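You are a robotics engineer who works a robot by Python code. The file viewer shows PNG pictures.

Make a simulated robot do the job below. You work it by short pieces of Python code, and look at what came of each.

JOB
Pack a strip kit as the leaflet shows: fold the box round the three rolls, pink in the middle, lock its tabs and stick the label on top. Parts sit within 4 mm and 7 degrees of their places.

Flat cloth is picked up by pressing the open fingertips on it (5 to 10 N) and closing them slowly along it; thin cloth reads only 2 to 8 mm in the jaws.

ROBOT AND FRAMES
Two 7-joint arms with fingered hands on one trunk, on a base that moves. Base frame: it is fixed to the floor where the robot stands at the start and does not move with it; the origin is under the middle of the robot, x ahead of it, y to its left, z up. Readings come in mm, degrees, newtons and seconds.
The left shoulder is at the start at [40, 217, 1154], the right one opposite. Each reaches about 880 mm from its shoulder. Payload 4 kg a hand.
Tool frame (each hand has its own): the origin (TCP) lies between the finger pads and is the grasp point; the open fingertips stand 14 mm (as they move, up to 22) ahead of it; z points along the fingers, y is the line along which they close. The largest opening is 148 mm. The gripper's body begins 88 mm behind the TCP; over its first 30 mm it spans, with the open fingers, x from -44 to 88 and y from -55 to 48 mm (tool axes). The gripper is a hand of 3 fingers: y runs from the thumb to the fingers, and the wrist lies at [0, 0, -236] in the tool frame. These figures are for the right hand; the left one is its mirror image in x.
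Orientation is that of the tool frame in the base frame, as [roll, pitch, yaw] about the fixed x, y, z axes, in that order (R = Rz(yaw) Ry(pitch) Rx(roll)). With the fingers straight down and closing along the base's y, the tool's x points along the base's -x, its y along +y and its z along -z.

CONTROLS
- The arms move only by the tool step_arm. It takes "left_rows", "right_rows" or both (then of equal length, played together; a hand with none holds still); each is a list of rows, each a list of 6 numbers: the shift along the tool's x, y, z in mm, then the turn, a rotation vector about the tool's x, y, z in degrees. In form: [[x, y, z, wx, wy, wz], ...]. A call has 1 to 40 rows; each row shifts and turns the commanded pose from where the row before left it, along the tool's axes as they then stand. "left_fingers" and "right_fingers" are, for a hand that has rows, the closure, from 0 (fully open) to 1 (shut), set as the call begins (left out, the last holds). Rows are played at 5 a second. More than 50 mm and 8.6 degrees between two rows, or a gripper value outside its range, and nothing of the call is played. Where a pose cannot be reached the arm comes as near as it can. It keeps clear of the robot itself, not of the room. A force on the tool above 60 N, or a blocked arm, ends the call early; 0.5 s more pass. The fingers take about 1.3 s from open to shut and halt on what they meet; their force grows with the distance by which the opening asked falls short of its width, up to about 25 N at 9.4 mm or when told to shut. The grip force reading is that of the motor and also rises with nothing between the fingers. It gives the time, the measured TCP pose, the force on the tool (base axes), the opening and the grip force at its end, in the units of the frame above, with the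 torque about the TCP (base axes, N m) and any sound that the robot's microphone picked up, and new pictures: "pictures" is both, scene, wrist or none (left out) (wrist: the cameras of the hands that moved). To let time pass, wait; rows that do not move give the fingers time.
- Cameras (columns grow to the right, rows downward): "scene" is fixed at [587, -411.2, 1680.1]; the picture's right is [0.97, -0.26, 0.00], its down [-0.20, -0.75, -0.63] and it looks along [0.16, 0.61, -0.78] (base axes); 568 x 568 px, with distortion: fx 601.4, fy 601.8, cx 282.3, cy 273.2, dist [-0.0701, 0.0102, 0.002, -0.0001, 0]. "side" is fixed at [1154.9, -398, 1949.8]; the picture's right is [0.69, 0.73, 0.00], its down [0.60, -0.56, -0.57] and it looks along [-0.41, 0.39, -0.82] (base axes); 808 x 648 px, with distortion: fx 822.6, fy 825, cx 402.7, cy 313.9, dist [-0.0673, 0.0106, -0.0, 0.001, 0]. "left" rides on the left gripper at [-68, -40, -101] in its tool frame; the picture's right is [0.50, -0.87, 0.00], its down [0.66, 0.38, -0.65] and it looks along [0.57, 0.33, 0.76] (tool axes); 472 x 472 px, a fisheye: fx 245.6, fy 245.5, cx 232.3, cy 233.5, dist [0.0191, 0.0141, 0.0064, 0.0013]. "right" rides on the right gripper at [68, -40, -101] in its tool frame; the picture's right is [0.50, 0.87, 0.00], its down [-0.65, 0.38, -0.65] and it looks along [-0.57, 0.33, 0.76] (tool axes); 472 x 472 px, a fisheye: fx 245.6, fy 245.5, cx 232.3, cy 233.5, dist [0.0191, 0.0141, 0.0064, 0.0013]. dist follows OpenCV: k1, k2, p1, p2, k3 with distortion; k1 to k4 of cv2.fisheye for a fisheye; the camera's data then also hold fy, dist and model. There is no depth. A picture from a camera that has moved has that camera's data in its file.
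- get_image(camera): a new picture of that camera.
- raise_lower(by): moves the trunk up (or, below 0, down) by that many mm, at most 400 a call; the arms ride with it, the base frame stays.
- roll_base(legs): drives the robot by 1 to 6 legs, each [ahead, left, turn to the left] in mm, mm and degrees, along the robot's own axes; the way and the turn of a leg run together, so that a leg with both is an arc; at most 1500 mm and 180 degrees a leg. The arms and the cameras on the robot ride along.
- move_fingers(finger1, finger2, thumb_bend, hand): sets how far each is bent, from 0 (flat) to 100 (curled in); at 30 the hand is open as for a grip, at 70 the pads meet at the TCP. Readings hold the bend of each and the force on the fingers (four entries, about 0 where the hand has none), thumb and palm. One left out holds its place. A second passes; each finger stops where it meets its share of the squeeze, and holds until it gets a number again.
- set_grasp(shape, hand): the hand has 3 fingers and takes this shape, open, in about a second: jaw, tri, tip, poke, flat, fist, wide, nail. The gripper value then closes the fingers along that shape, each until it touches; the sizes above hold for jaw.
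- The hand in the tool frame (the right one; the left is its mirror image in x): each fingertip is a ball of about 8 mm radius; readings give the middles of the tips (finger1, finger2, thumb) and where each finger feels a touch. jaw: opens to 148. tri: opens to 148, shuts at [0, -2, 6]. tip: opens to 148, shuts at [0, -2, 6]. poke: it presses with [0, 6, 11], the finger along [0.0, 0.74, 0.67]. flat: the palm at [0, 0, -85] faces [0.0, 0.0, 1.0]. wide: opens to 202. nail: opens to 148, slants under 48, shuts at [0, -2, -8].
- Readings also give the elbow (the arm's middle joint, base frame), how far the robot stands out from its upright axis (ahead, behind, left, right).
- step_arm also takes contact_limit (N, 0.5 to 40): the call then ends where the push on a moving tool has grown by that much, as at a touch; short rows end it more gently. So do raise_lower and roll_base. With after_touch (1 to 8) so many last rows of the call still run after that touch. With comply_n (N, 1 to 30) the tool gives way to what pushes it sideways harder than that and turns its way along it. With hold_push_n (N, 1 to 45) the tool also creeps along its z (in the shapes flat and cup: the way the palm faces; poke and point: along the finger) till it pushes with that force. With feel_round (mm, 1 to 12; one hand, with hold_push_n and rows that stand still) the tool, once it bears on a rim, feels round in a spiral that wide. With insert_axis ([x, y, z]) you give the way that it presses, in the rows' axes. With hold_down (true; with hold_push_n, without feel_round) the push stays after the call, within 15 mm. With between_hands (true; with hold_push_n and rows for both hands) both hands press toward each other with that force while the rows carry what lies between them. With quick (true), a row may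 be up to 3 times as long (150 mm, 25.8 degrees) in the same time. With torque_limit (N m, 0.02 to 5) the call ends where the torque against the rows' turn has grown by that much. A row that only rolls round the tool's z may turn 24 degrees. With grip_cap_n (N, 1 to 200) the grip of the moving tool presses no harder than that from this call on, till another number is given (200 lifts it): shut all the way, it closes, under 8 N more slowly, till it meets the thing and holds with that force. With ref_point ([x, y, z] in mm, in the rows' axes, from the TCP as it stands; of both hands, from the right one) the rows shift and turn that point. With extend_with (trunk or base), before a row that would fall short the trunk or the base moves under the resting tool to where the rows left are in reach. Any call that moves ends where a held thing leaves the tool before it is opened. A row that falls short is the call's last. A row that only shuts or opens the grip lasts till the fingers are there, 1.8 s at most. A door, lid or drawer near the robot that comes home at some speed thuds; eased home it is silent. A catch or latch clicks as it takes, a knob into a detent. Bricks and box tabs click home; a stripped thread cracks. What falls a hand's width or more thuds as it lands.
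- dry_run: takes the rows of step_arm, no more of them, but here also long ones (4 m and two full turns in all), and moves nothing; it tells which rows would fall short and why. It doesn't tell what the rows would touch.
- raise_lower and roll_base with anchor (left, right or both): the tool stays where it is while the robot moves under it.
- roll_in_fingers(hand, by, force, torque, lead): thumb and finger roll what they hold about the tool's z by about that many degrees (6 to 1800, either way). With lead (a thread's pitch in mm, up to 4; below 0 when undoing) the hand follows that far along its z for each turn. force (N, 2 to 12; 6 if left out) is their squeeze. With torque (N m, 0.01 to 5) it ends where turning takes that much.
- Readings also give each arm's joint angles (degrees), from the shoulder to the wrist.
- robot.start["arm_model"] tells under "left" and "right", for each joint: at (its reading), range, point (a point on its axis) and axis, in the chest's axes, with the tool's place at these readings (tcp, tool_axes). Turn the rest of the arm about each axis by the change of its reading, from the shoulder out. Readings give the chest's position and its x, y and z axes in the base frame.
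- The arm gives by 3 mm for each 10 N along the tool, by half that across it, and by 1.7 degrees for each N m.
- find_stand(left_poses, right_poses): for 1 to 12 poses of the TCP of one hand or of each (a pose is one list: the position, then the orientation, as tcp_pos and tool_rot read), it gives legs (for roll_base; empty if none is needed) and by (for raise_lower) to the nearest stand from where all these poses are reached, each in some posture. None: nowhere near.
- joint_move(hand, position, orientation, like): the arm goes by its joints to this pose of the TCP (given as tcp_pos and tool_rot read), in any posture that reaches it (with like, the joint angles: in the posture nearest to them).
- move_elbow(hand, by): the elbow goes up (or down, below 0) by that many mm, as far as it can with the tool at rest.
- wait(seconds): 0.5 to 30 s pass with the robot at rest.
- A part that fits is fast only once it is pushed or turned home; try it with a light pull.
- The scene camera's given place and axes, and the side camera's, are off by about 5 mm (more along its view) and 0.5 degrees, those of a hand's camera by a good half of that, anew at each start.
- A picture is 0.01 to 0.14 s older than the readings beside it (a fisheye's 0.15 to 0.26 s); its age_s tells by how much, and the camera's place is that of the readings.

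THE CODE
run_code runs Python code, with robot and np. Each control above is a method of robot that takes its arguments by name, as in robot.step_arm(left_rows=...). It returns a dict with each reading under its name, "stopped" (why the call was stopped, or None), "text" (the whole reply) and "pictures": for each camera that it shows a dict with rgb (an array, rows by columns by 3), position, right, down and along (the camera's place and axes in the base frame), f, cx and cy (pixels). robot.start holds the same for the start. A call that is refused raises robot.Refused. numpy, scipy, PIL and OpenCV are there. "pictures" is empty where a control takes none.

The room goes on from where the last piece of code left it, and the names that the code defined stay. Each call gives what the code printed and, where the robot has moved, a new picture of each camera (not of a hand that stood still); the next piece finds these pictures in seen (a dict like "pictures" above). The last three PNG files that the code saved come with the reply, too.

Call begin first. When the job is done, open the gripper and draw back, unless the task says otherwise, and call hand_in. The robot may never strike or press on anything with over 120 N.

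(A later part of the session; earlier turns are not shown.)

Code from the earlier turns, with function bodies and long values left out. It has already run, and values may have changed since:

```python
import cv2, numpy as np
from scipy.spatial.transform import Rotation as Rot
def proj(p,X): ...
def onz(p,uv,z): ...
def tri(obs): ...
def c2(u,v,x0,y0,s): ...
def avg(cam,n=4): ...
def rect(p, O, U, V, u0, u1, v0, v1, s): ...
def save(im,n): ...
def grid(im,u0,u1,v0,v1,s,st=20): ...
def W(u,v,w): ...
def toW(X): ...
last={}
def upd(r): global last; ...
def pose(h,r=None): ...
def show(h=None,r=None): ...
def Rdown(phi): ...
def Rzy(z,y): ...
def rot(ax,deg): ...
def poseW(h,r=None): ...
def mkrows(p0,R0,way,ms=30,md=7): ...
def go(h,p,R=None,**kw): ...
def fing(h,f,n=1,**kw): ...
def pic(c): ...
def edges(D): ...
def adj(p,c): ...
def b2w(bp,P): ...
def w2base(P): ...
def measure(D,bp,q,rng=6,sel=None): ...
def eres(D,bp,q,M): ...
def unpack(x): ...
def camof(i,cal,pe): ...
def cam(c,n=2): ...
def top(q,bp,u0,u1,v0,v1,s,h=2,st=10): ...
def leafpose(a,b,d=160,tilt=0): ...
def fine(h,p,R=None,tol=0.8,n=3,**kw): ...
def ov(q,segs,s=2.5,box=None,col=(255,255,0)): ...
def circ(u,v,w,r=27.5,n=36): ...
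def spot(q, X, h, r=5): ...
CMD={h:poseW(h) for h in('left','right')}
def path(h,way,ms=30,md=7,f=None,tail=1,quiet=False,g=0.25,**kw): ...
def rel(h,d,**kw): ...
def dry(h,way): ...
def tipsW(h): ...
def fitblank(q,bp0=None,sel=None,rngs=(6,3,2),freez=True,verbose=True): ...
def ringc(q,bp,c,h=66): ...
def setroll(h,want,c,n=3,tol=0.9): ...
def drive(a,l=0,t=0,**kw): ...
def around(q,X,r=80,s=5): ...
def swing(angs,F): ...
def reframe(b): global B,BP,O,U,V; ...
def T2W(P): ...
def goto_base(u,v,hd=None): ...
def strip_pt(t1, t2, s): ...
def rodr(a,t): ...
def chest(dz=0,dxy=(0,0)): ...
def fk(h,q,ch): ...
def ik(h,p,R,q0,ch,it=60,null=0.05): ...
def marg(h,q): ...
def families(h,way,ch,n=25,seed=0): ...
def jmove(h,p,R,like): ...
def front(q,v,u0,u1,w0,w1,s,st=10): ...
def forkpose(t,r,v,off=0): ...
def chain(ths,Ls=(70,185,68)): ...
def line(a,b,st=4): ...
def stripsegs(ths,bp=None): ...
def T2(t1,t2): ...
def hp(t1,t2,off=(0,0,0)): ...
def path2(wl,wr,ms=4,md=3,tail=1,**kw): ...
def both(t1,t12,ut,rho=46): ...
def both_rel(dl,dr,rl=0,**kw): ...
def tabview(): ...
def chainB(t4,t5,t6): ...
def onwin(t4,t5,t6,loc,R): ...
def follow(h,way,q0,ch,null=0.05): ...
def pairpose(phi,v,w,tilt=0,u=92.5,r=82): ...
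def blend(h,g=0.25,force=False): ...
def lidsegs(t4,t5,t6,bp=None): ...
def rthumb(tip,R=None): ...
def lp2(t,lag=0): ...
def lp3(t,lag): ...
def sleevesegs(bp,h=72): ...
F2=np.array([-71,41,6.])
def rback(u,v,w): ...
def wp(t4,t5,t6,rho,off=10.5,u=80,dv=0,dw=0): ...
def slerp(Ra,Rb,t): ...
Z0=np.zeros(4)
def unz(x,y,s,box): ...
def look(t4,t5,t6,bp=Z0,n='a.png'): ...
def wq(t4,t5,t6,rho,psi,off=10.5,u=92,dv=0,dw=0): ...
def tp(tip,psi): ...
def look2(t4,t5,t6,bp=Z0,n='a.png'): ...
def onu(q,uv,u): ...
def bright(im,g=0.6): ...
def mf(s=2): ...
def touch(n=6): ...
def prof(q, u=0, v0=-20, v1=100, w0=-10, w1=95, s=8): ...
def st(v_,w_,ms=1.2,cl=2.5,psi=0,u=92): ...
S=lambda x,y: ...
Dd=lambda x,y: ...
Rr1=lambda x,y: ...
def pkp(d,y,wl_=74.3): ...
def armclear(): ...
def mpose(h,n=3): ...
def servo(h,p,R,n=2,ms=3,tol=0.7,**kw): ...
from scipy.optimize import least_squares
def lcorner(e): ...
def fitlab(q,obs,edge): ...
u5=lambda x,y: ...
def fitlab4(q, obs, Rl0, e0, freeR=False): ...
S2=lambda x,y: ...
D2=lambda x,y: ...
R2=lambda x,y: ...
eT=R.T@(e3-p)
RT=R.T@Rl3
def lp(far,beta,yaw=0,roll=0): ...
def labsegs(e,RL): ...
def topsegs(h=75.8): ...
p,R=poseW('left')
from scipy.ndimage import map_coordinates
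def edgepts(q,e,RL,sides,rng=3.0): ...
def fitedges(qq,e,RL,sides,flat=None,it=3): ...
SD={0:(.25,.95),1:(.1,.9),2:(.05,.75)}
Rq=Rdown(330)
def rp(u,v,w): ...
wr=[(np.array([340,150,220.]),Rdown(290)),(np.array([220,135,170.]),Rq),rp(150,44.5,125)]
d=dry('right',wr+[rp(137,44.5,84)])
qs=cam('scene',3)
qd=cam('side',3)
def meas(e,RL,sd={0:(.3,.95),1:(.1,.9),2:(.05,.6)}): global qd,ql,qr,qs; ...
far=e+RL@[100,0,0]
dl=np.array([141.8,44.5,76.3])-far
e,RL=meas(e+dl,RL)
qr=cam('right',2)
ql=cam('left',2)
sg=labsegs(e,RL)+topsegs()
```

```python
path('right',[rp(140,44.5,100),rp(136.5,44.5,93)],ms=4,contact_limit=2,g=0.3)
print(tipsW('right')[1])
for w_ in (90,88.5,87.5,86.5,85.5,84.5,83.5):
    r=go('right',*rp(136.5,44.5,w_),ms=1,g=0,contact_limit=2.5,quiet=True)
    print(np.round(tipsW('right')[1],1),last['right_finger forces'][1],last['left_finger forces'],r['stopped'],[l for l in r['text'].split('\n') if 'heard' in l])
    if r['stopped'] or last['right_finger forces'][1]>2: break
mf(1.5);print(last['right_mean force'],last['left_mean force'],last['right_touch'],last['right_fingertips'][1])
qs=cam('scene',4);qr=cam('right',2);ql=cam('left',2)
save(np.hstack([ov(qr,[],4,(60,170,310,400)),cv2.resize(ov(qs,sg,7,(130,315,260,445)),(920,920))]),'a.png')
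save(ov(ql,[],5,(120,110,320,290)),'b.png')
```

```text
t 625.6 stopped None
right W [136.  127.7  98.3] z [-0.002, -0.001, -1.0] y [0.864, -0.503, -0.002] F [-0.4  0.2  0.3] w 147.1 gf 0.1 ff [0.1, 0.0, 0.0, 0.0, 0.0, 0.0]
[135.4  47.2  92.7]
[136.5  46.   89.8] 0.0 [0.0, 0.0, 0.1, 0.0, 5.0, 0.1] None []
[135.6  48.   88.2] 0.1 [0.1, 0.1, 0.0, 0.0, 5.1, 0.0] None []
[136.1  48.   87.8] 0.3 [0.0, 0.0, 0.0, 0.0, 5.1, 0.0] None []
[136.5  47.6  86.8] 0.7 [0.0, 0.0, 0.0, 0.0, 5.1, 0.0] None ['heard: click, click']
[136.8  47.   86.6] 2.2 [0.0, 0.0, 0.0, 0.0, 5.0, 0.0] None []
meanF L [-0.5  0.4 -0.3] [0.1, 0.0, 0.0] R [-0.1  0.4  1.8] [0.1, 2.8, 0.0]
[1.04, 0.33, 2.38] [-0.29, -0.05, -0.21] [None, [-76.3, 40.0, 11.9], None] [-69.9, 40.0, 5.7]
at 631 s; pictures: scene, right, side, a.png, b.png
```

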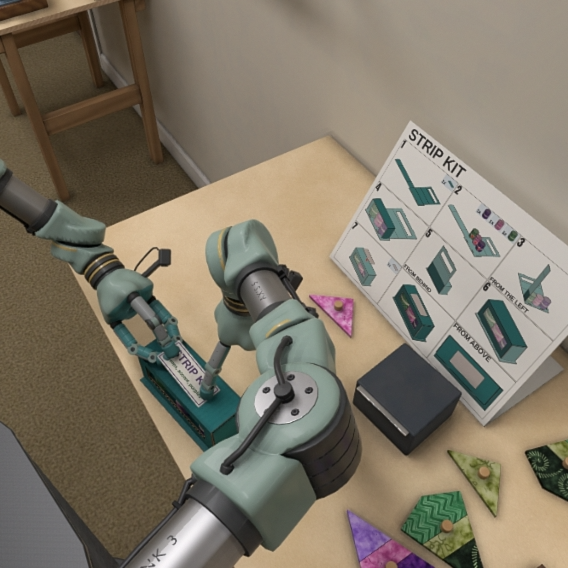

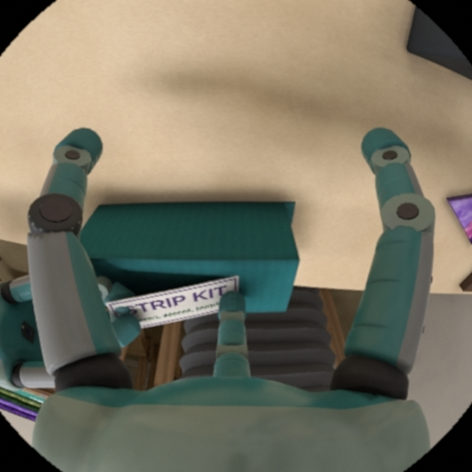

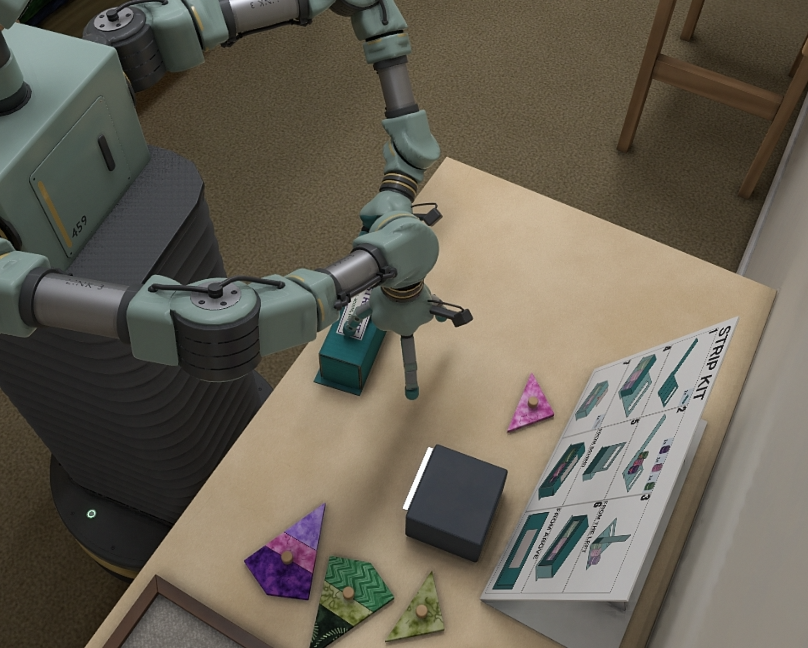

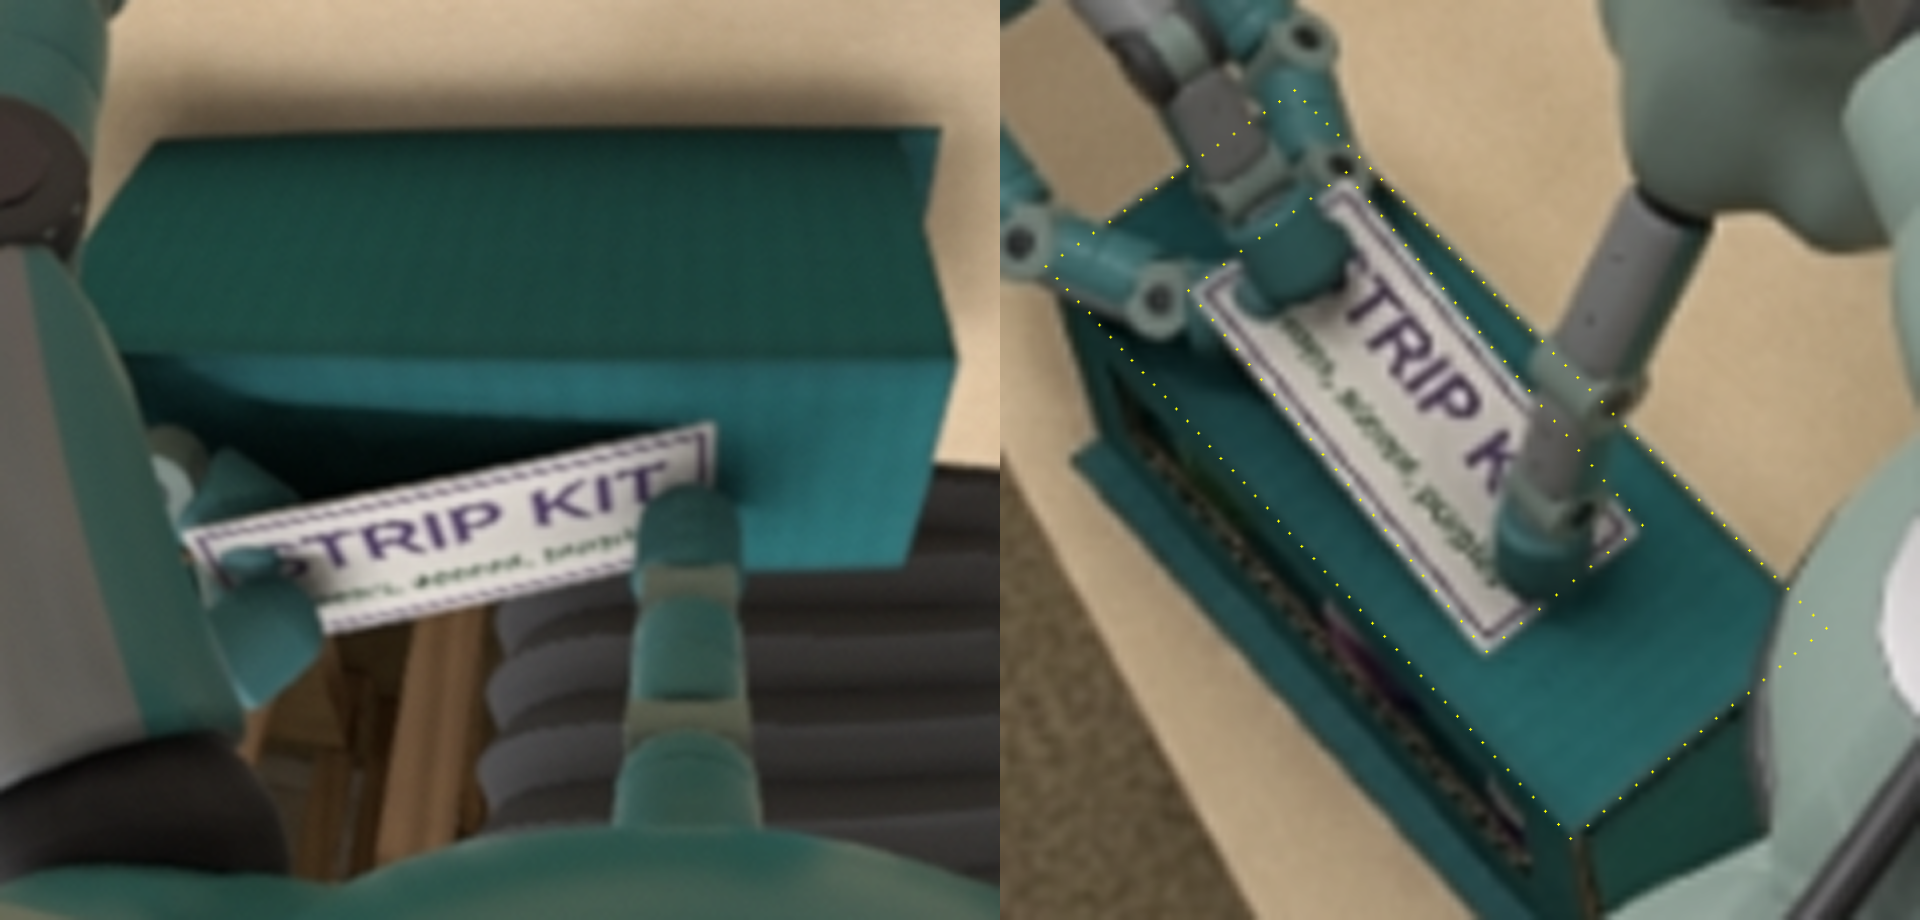

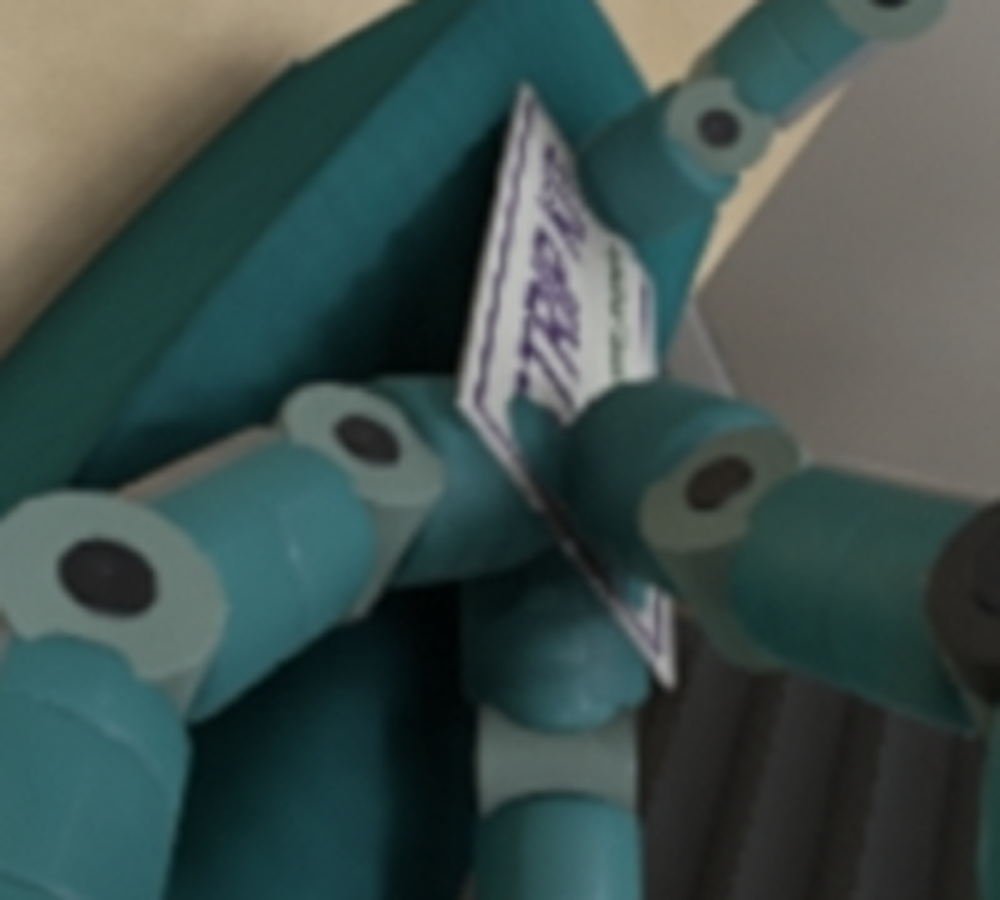

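```python
qs=cam('scene',8);qd=cam('side',8)
save(np.vstack([bright(top(qs,Z0,-20,215,-15,40,7,h=2.6)),bright(top(seen['scene'] if False else qs,Z0,-20,215,0,40,7,h=75.8))]),'a.png')
save(np.hstack([bright(ov(qd,[],12,(300,330,375,405))),bright(ov(qs,[],9,(130,365,230,465)))]),'b.png')
```

```text
at 631 s; pictures: a.png, b.png
```

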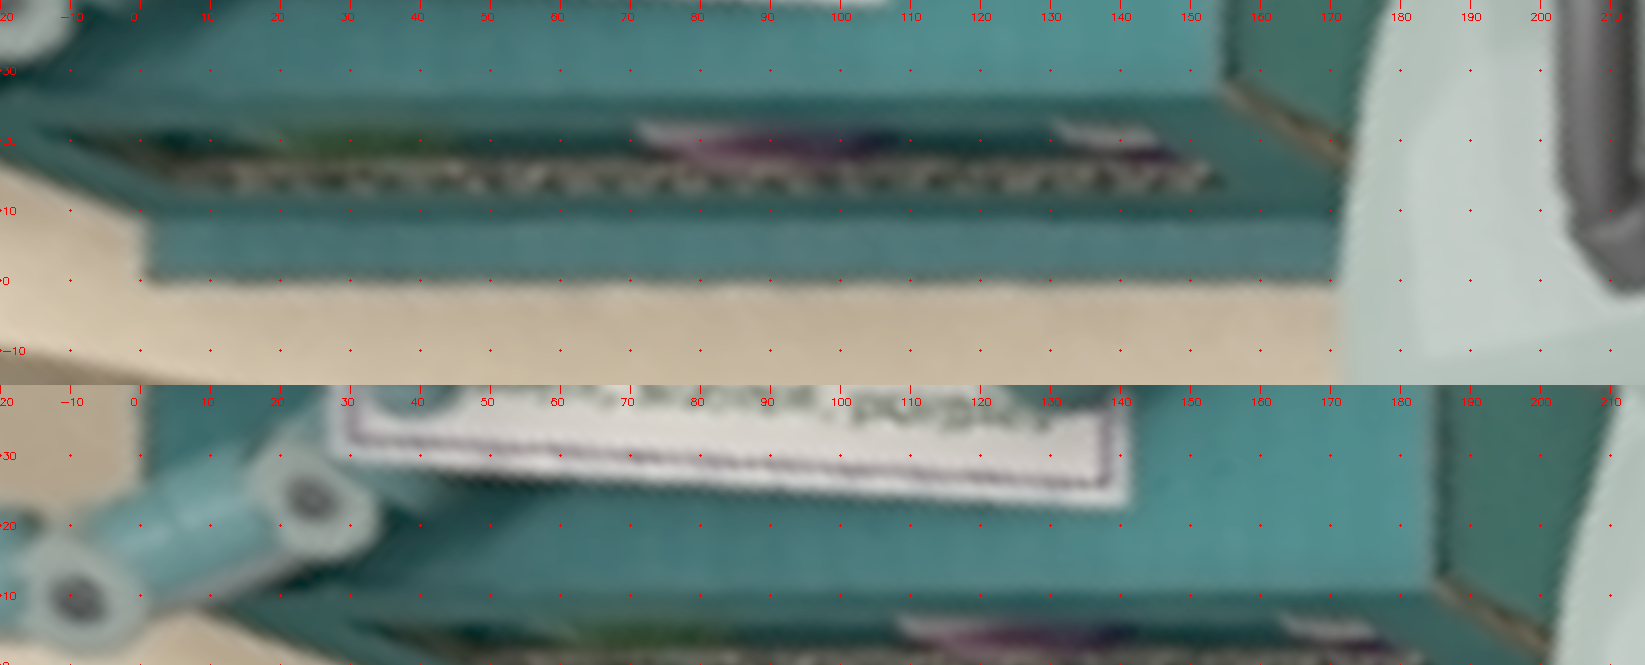

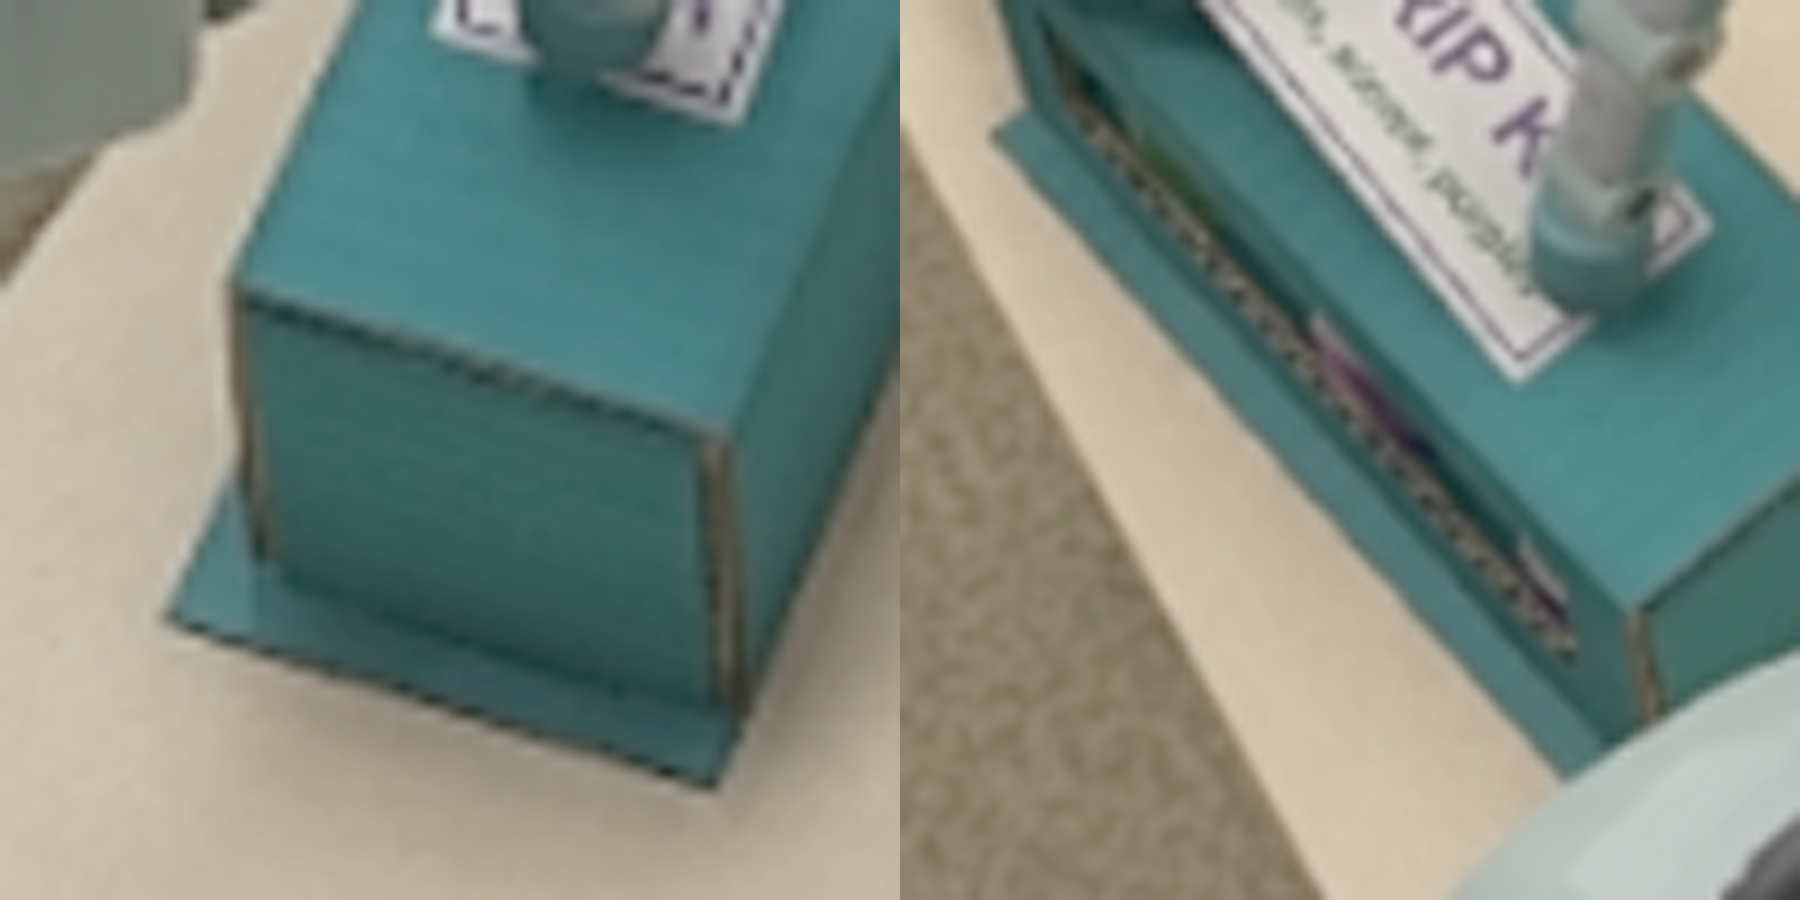

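```python
r=fing('left',0.93,5);show()
print(last['left_fingertips'],last['left_touch'])
mf(1.0);print(last['right_mean force'],last['left_mean force'],last['left_finger forces'])
def lk():
    global qs,qr,ql
    qs=cam('scene',4);qr=cam('right',2);ql=cam('left',2)
    save(np.hstack([ov(qr,[],4,(60,170,310,400)),cv2.resize(ov(qs,labsegs(np.array([42.5,44.5,76.3]),np.eye(3)),7,(130,315,260,445)),(920,920))]),'a.png')
    save(ov(ql,[],5,(120,110,320,290)),'b.png')
lk()
```

```text
t 632.6 stopped None
left W [ 49.3  41.1 103.5] z [0.945, 0.01, -0.326] y [-0.326, -0.004, -0.946] F [-0.2 -0.6 -0.2] w 8.3 gf 0.1 ff [0.2, 0.1, 0.0, 0.0, 0.0, 0.0]
right W [138.2 128.1  91.9] z [-0.002, -0.007, -1.0] y [0.865, -0.501, 0.002] F [ 0.1 -0.2  2.5] w 146.8 gf 0.0 ff [0.0, 2.5, 0.0, 0.1, 0.0, 0.1]
Traceback (most recent call last):
  File "code125", line 2, in <module>
    print(last['left_fingertips'],last['left_touch'])
                                  ~~~~^^^^^^^^^^^^^^
KeyError: 'left_touch'
at 633 s; pictures: scene, left, side
```

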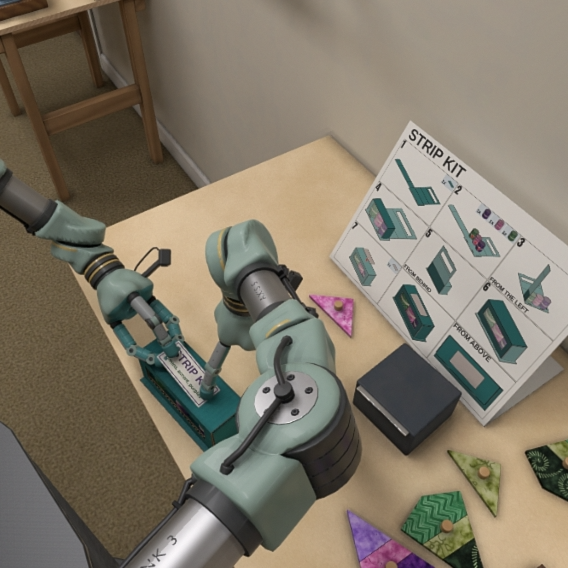

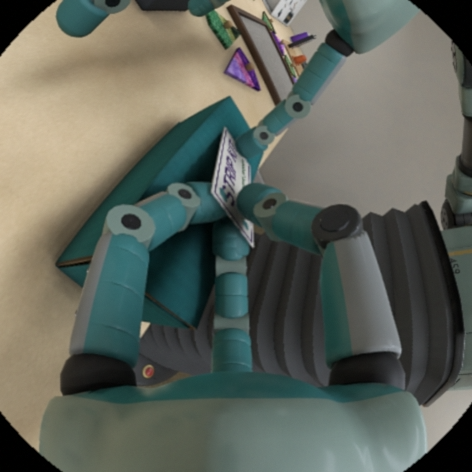

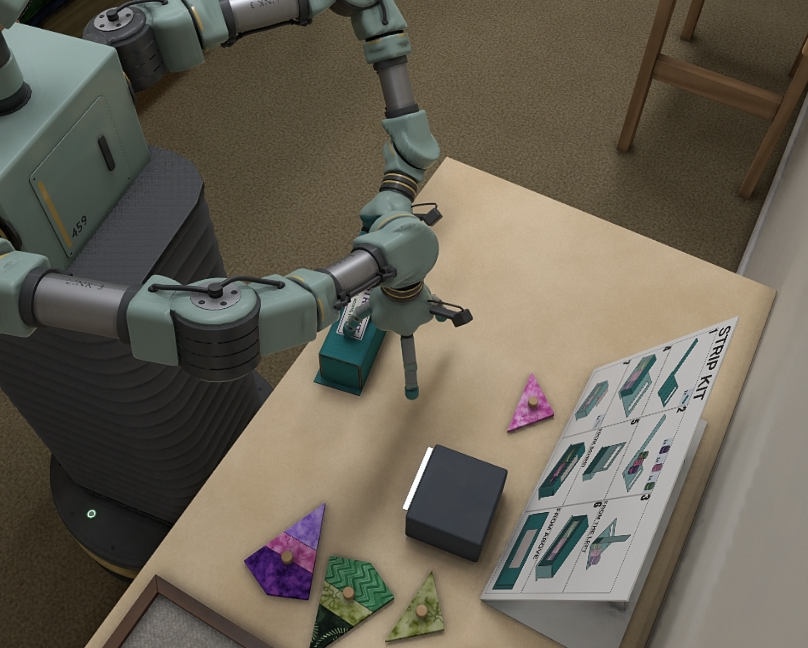

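```python
def lk():
    global qs,qr,ql
    qs=cam('scene',4);qr=cam('right',2);ql=cam('left',2)
    save(np.hstack([ov(qr,[],4,(60,170,310,400)),cv2.resize(ov(qs,labsegs(np.array([42.5,44.5,76.3]),np.eye(3)),7,(130,315,260,445)),(920,920))]),'a.png')
    save(ov(ql,[],5,(120,110,320,290)),'b.png')
for dd in ([-7,0,1.5],[-6,0,0],[-6,0,0],[-10,0,1]):
    r=rel('left',dd,ms=1,g=0,contact_limit=1.5,quiet=True);print(poseW('left')[0],last['left_finger forces'],last['right_finger forces'][1],[l for l in r['text'].split('\n') if 'heard' in l])
    if r['stopped']: break
lk()
```

```text
[ 42.9  42.9 104.9] [0.1, 0.1, 0.0, 0.0, 0.0, 0.0] 2.1 []
[ 37.3  41.3 105.3] [0.1, 0.1, 0.0, 0.1, 0.0, 0.0] 1.5 []
[ 31.6  41.6 104.2] [0.2, 0.1, 0.0, 0.0, 0.1, 0.0] 1.2 []
[ 22.3  41.4 105.8] [0.1, 0.0, 0.1, 0.1, 0.1, 0.1] 0.2 []
at 641 s; pictures: scene, left, side, a.png, b.png
```

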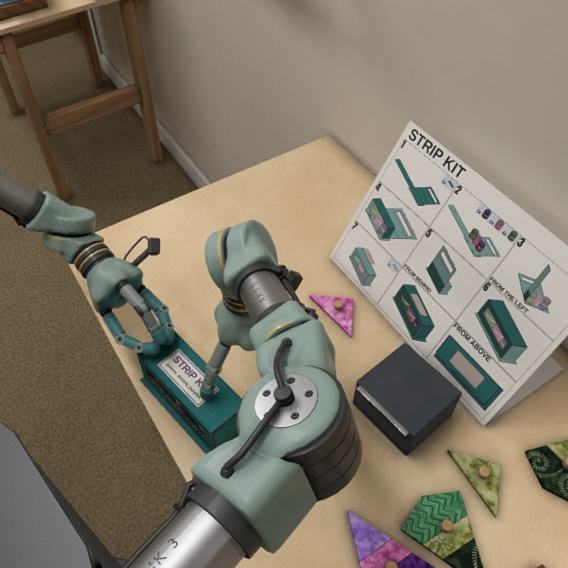

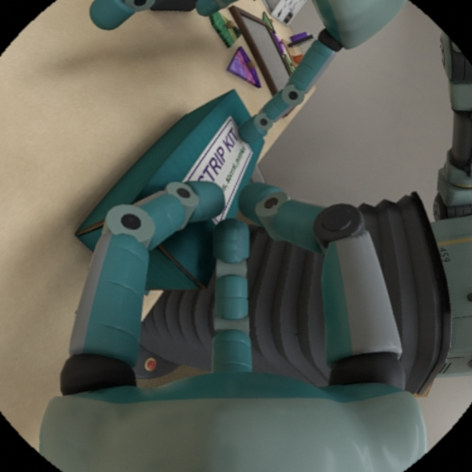

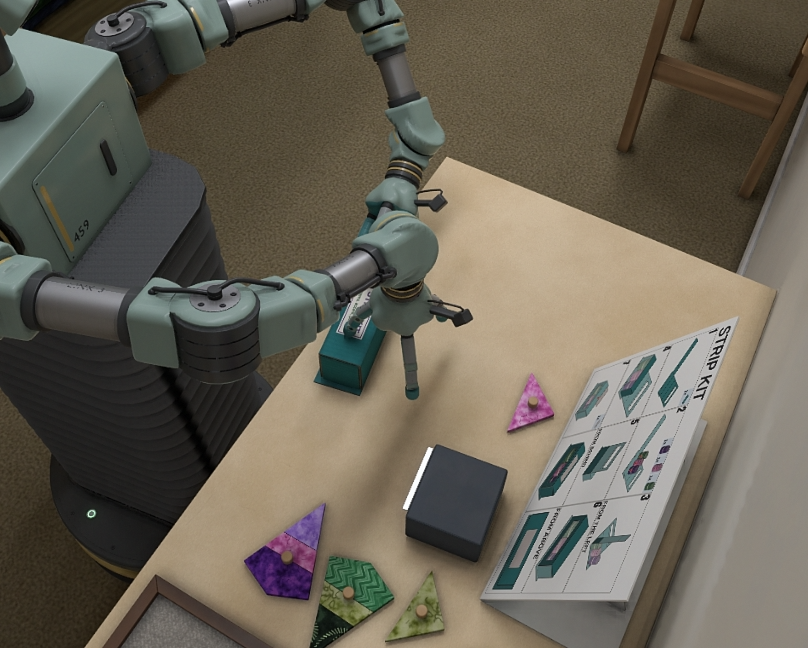

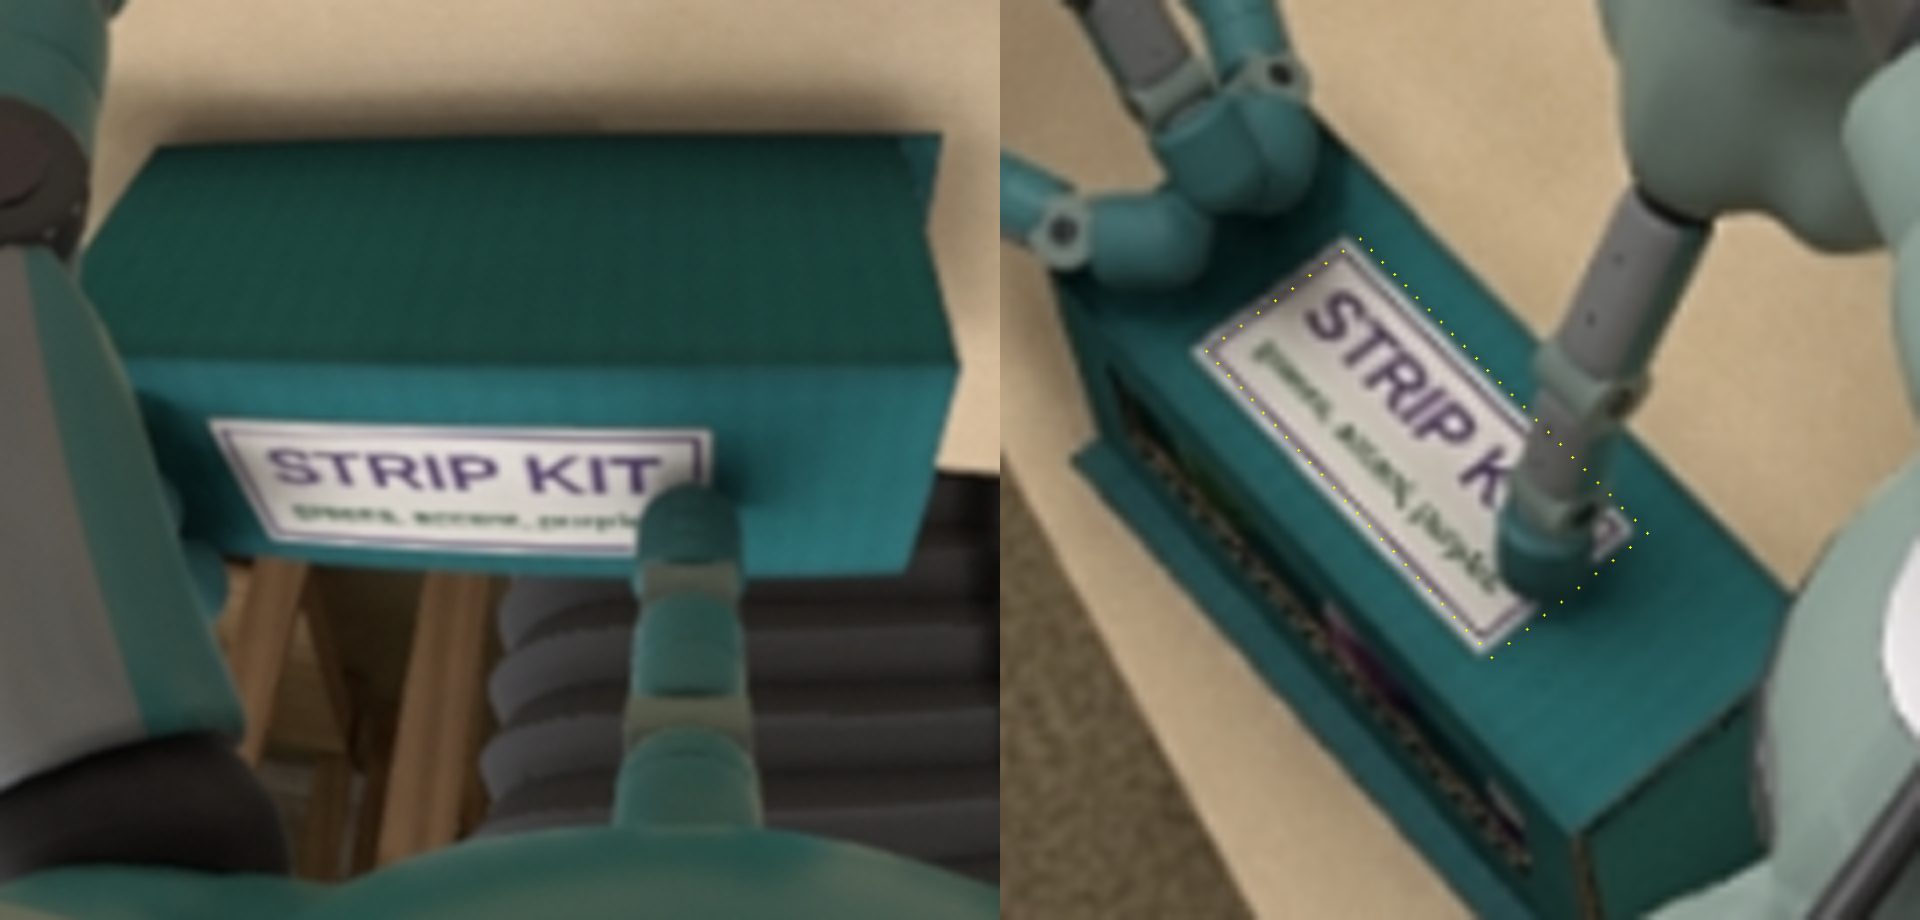

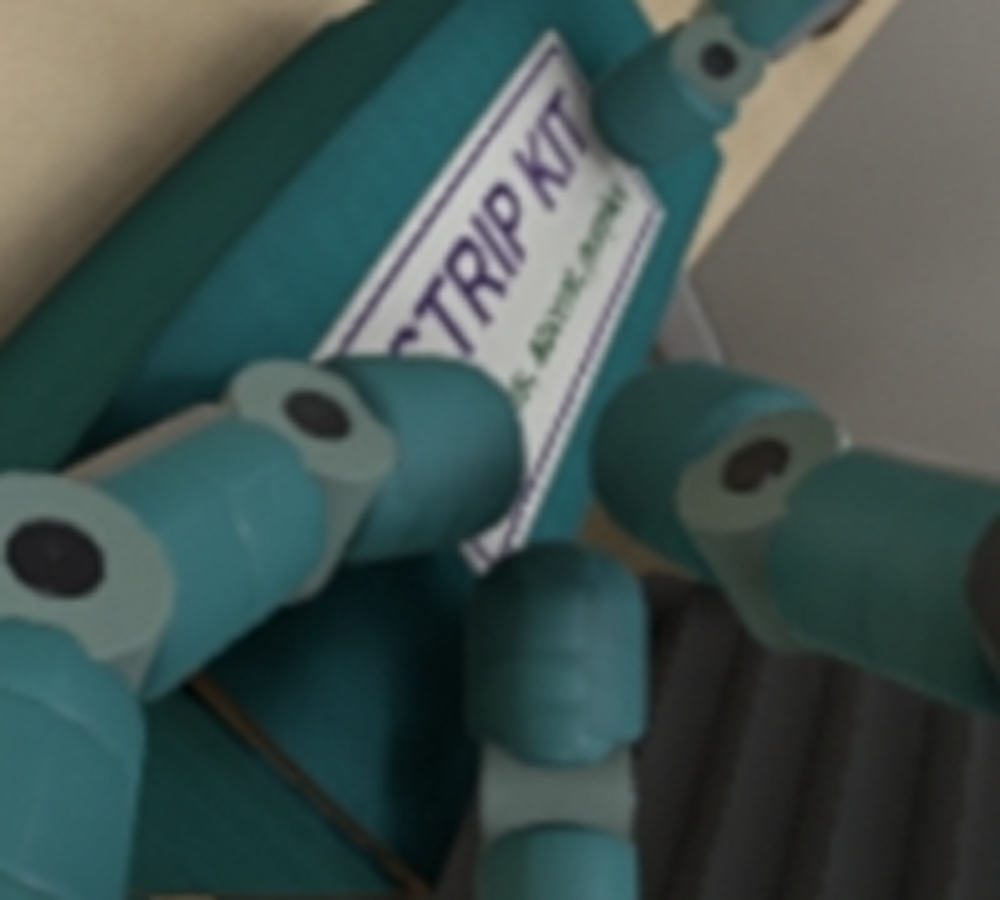

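```python
rel('right',[0,0,15],ms=3,g=0)
p,R=CMD['left'];wl=[(p+[-50,0,25],R),(p+[-110,0,60],R)]
d=dry('left',wl);print(d)
if d.startswith('every'): path('left',wl,ms=12)
wr=[rp(150,44.5,150),(np.array([420,150,200.]),Rdown(300))]
d=dry('right',wr);print(d)
if d.startswith('every'): path('right',wr,ms=25)
qs=cam('scene',8);qd=cam('side',8)
SA={0:(.05,.95),1:(.1,.9),2:(.05,.95),3:(.1,.9)}
e,RL=fitedges([qs,qd],np.array([40.5,43.2,76.3]),np.eye(3),SA)
save(np.vstack([top(qs,Z0,-15,200,0,90,7,h=e[2]-0.3),top(qd,Z0,-15,200,0,90,7,h=e[2]-0.3)]),'a.png')
```

```text
t 642.0 stopped None
right W [136.2 128.4 106.1] z [-0.004, 0.0, -1.0] y [0.864, -0.503, -0.003] F [-0.5  0.4 -0.2] w 147.0 gf 0.1 ff [0.0, 0.0, 0.0, 0.0, 0.0, 0.1]
every row is in reach
t 645.3 stopped None
left W [-87.5  41.4 166.6] z [0.945, 0.01, -0.326] y [-0.326, -0.004, -0.946] F [-0.1 -0.3 -1.2] w 9.9 gf 0.1 ff [0.0, 0.1, 0.0, 0.0, 0.0, 0.0]
every row is in reach
t 648.6 stopped None
right W [420.4 151.3 198.3] z [-0.003, -0.002, -1.0] y [0.505, -0.863, -0.0] F [-0.7 -0.9  0.1] w 147.0 gf 0.1 ff [0.1, 0.0, 0.0, 0.0, 0.1, 0.0]
near [40.7 42.  77.1] far [140.7  42.9  77.3] centre [90.7 42.5 77.2] roll,pitch,yaw [-0.6 -0.1  0.6] n [74, 74] rms 0.11 [0.4 0.2]
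at 649 s; pictures: scene, right, left, side, a.png
```

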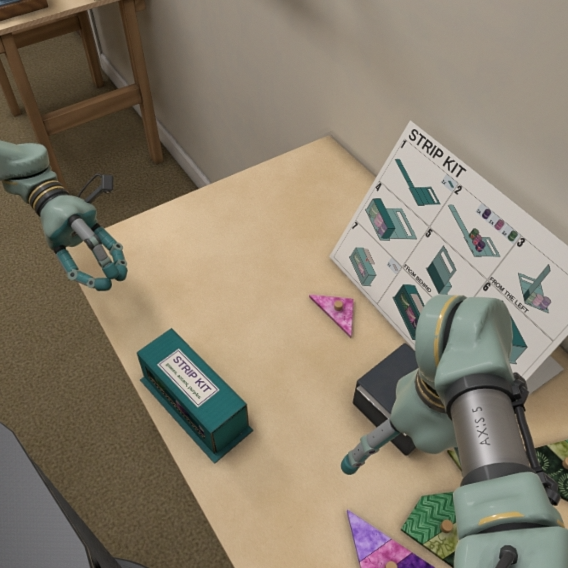

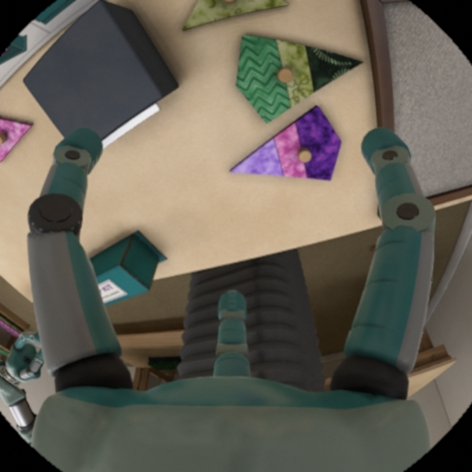

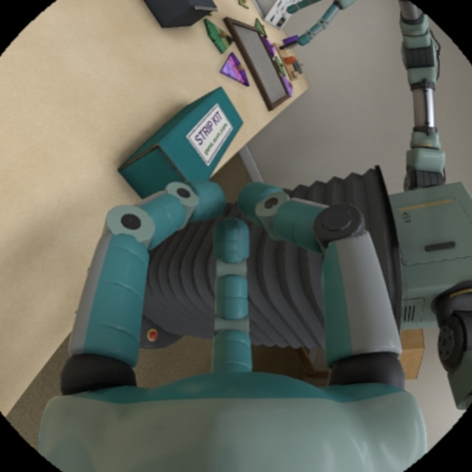

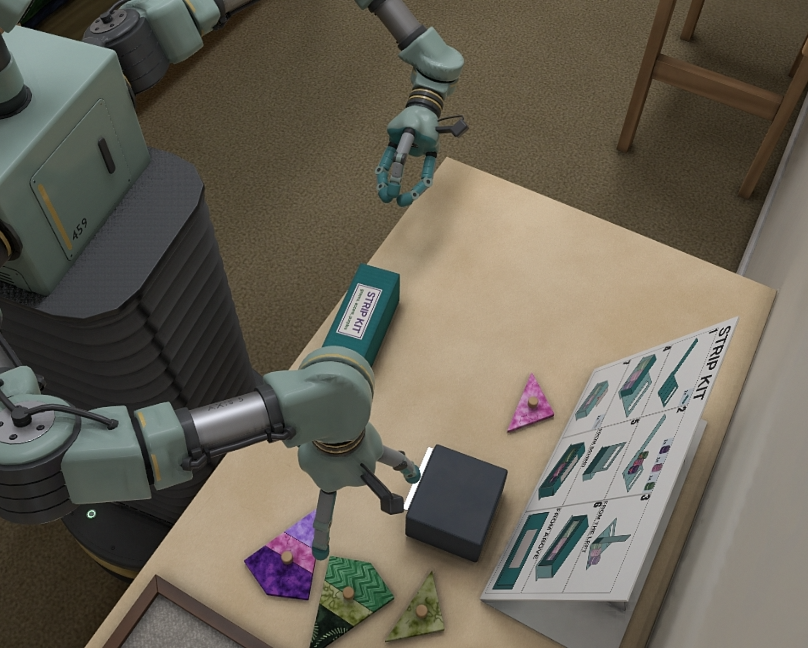

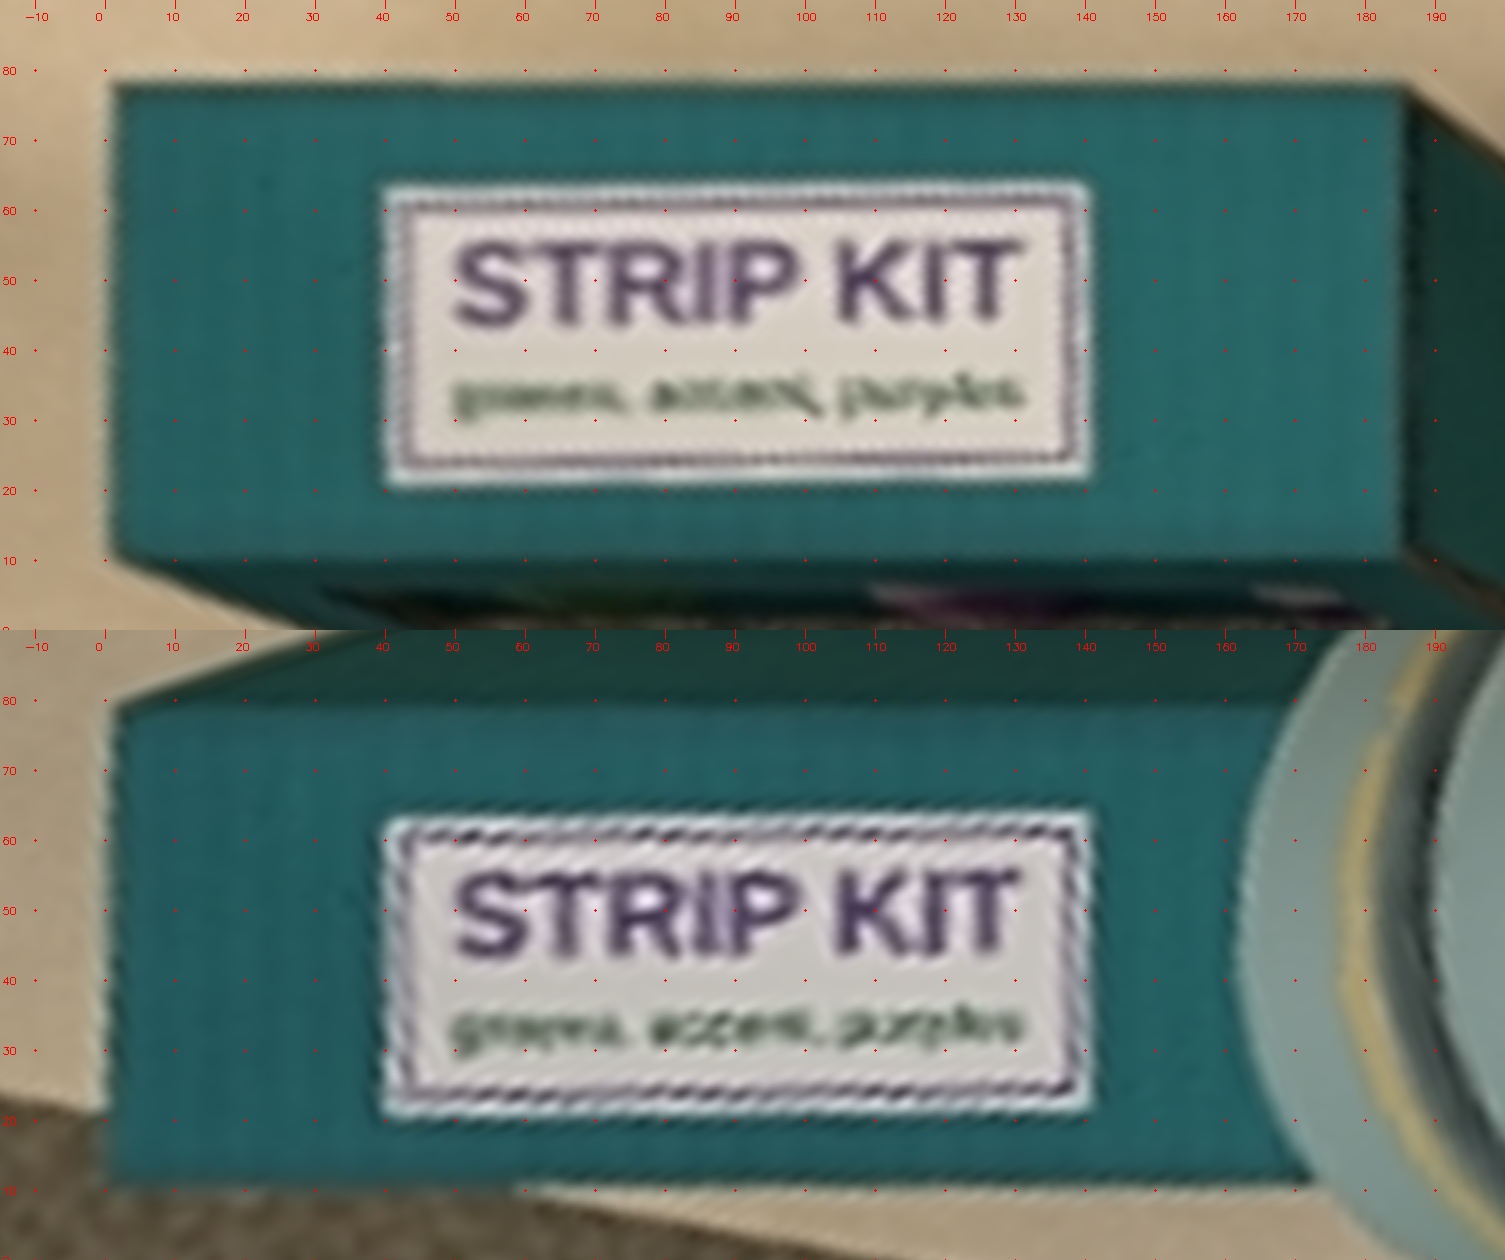

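```python
Rq=Rdown(305)
wr=[(np.array([250,130,170.]),Rq),rp(60,42.5,120),rp(32,42.5,92)]
d=dry('right',wr+[rp(32,42.5,82)]);print(d)
def hear(r): return [l for l in r['text'].split('\n') if 'heard' in l]
def down(u,v,w0,fmin=0.4,step=0.7,wmin=80):
    w_=w0
    while w_>wmin:
        r=go('right',*rp(u,v,w_),ms=1,g=0,contact_limit=2.5,quiet=True)
        f=last['right_finger forces'][1]
        if r['stopped'] or f>=fmin: break
        w_-=step
    t=last.get('right_touch',[None]*3)[1]
    print('down',round(w_,1),np.round(tipsW('right')[1],1),f,None if t is None else np.round(poseW('right')[1]@(np.array(t)-last['right_fingertips'][1]),1),hear(r));return w_
if d.startswith('every'):
    path('right',wr,ms=15,g=0.3);print(tipsW('right')[1])
    wc=down(32,42.5,87)
lk()
```

```text
every row is in reach
t 654.3 stopped None
right W [ 67.1 116.   97.4] z [-0.002, 0.0, -1.0] y [0.57, -0.822, -0.002] F [ 0.  -0.8  0.8] w 147.0 gf 0.1 ff [0.0, 0.1, 0.0, 0.1, 0.0, 0.1]
[32.5 43.4 91.8]
down 83.5 [32.4 44.3 83.3] 0.9 [-0.7 -0.4 -6.6] []
at 659 s; pictures: scene, right, side, a.png, b.png
```

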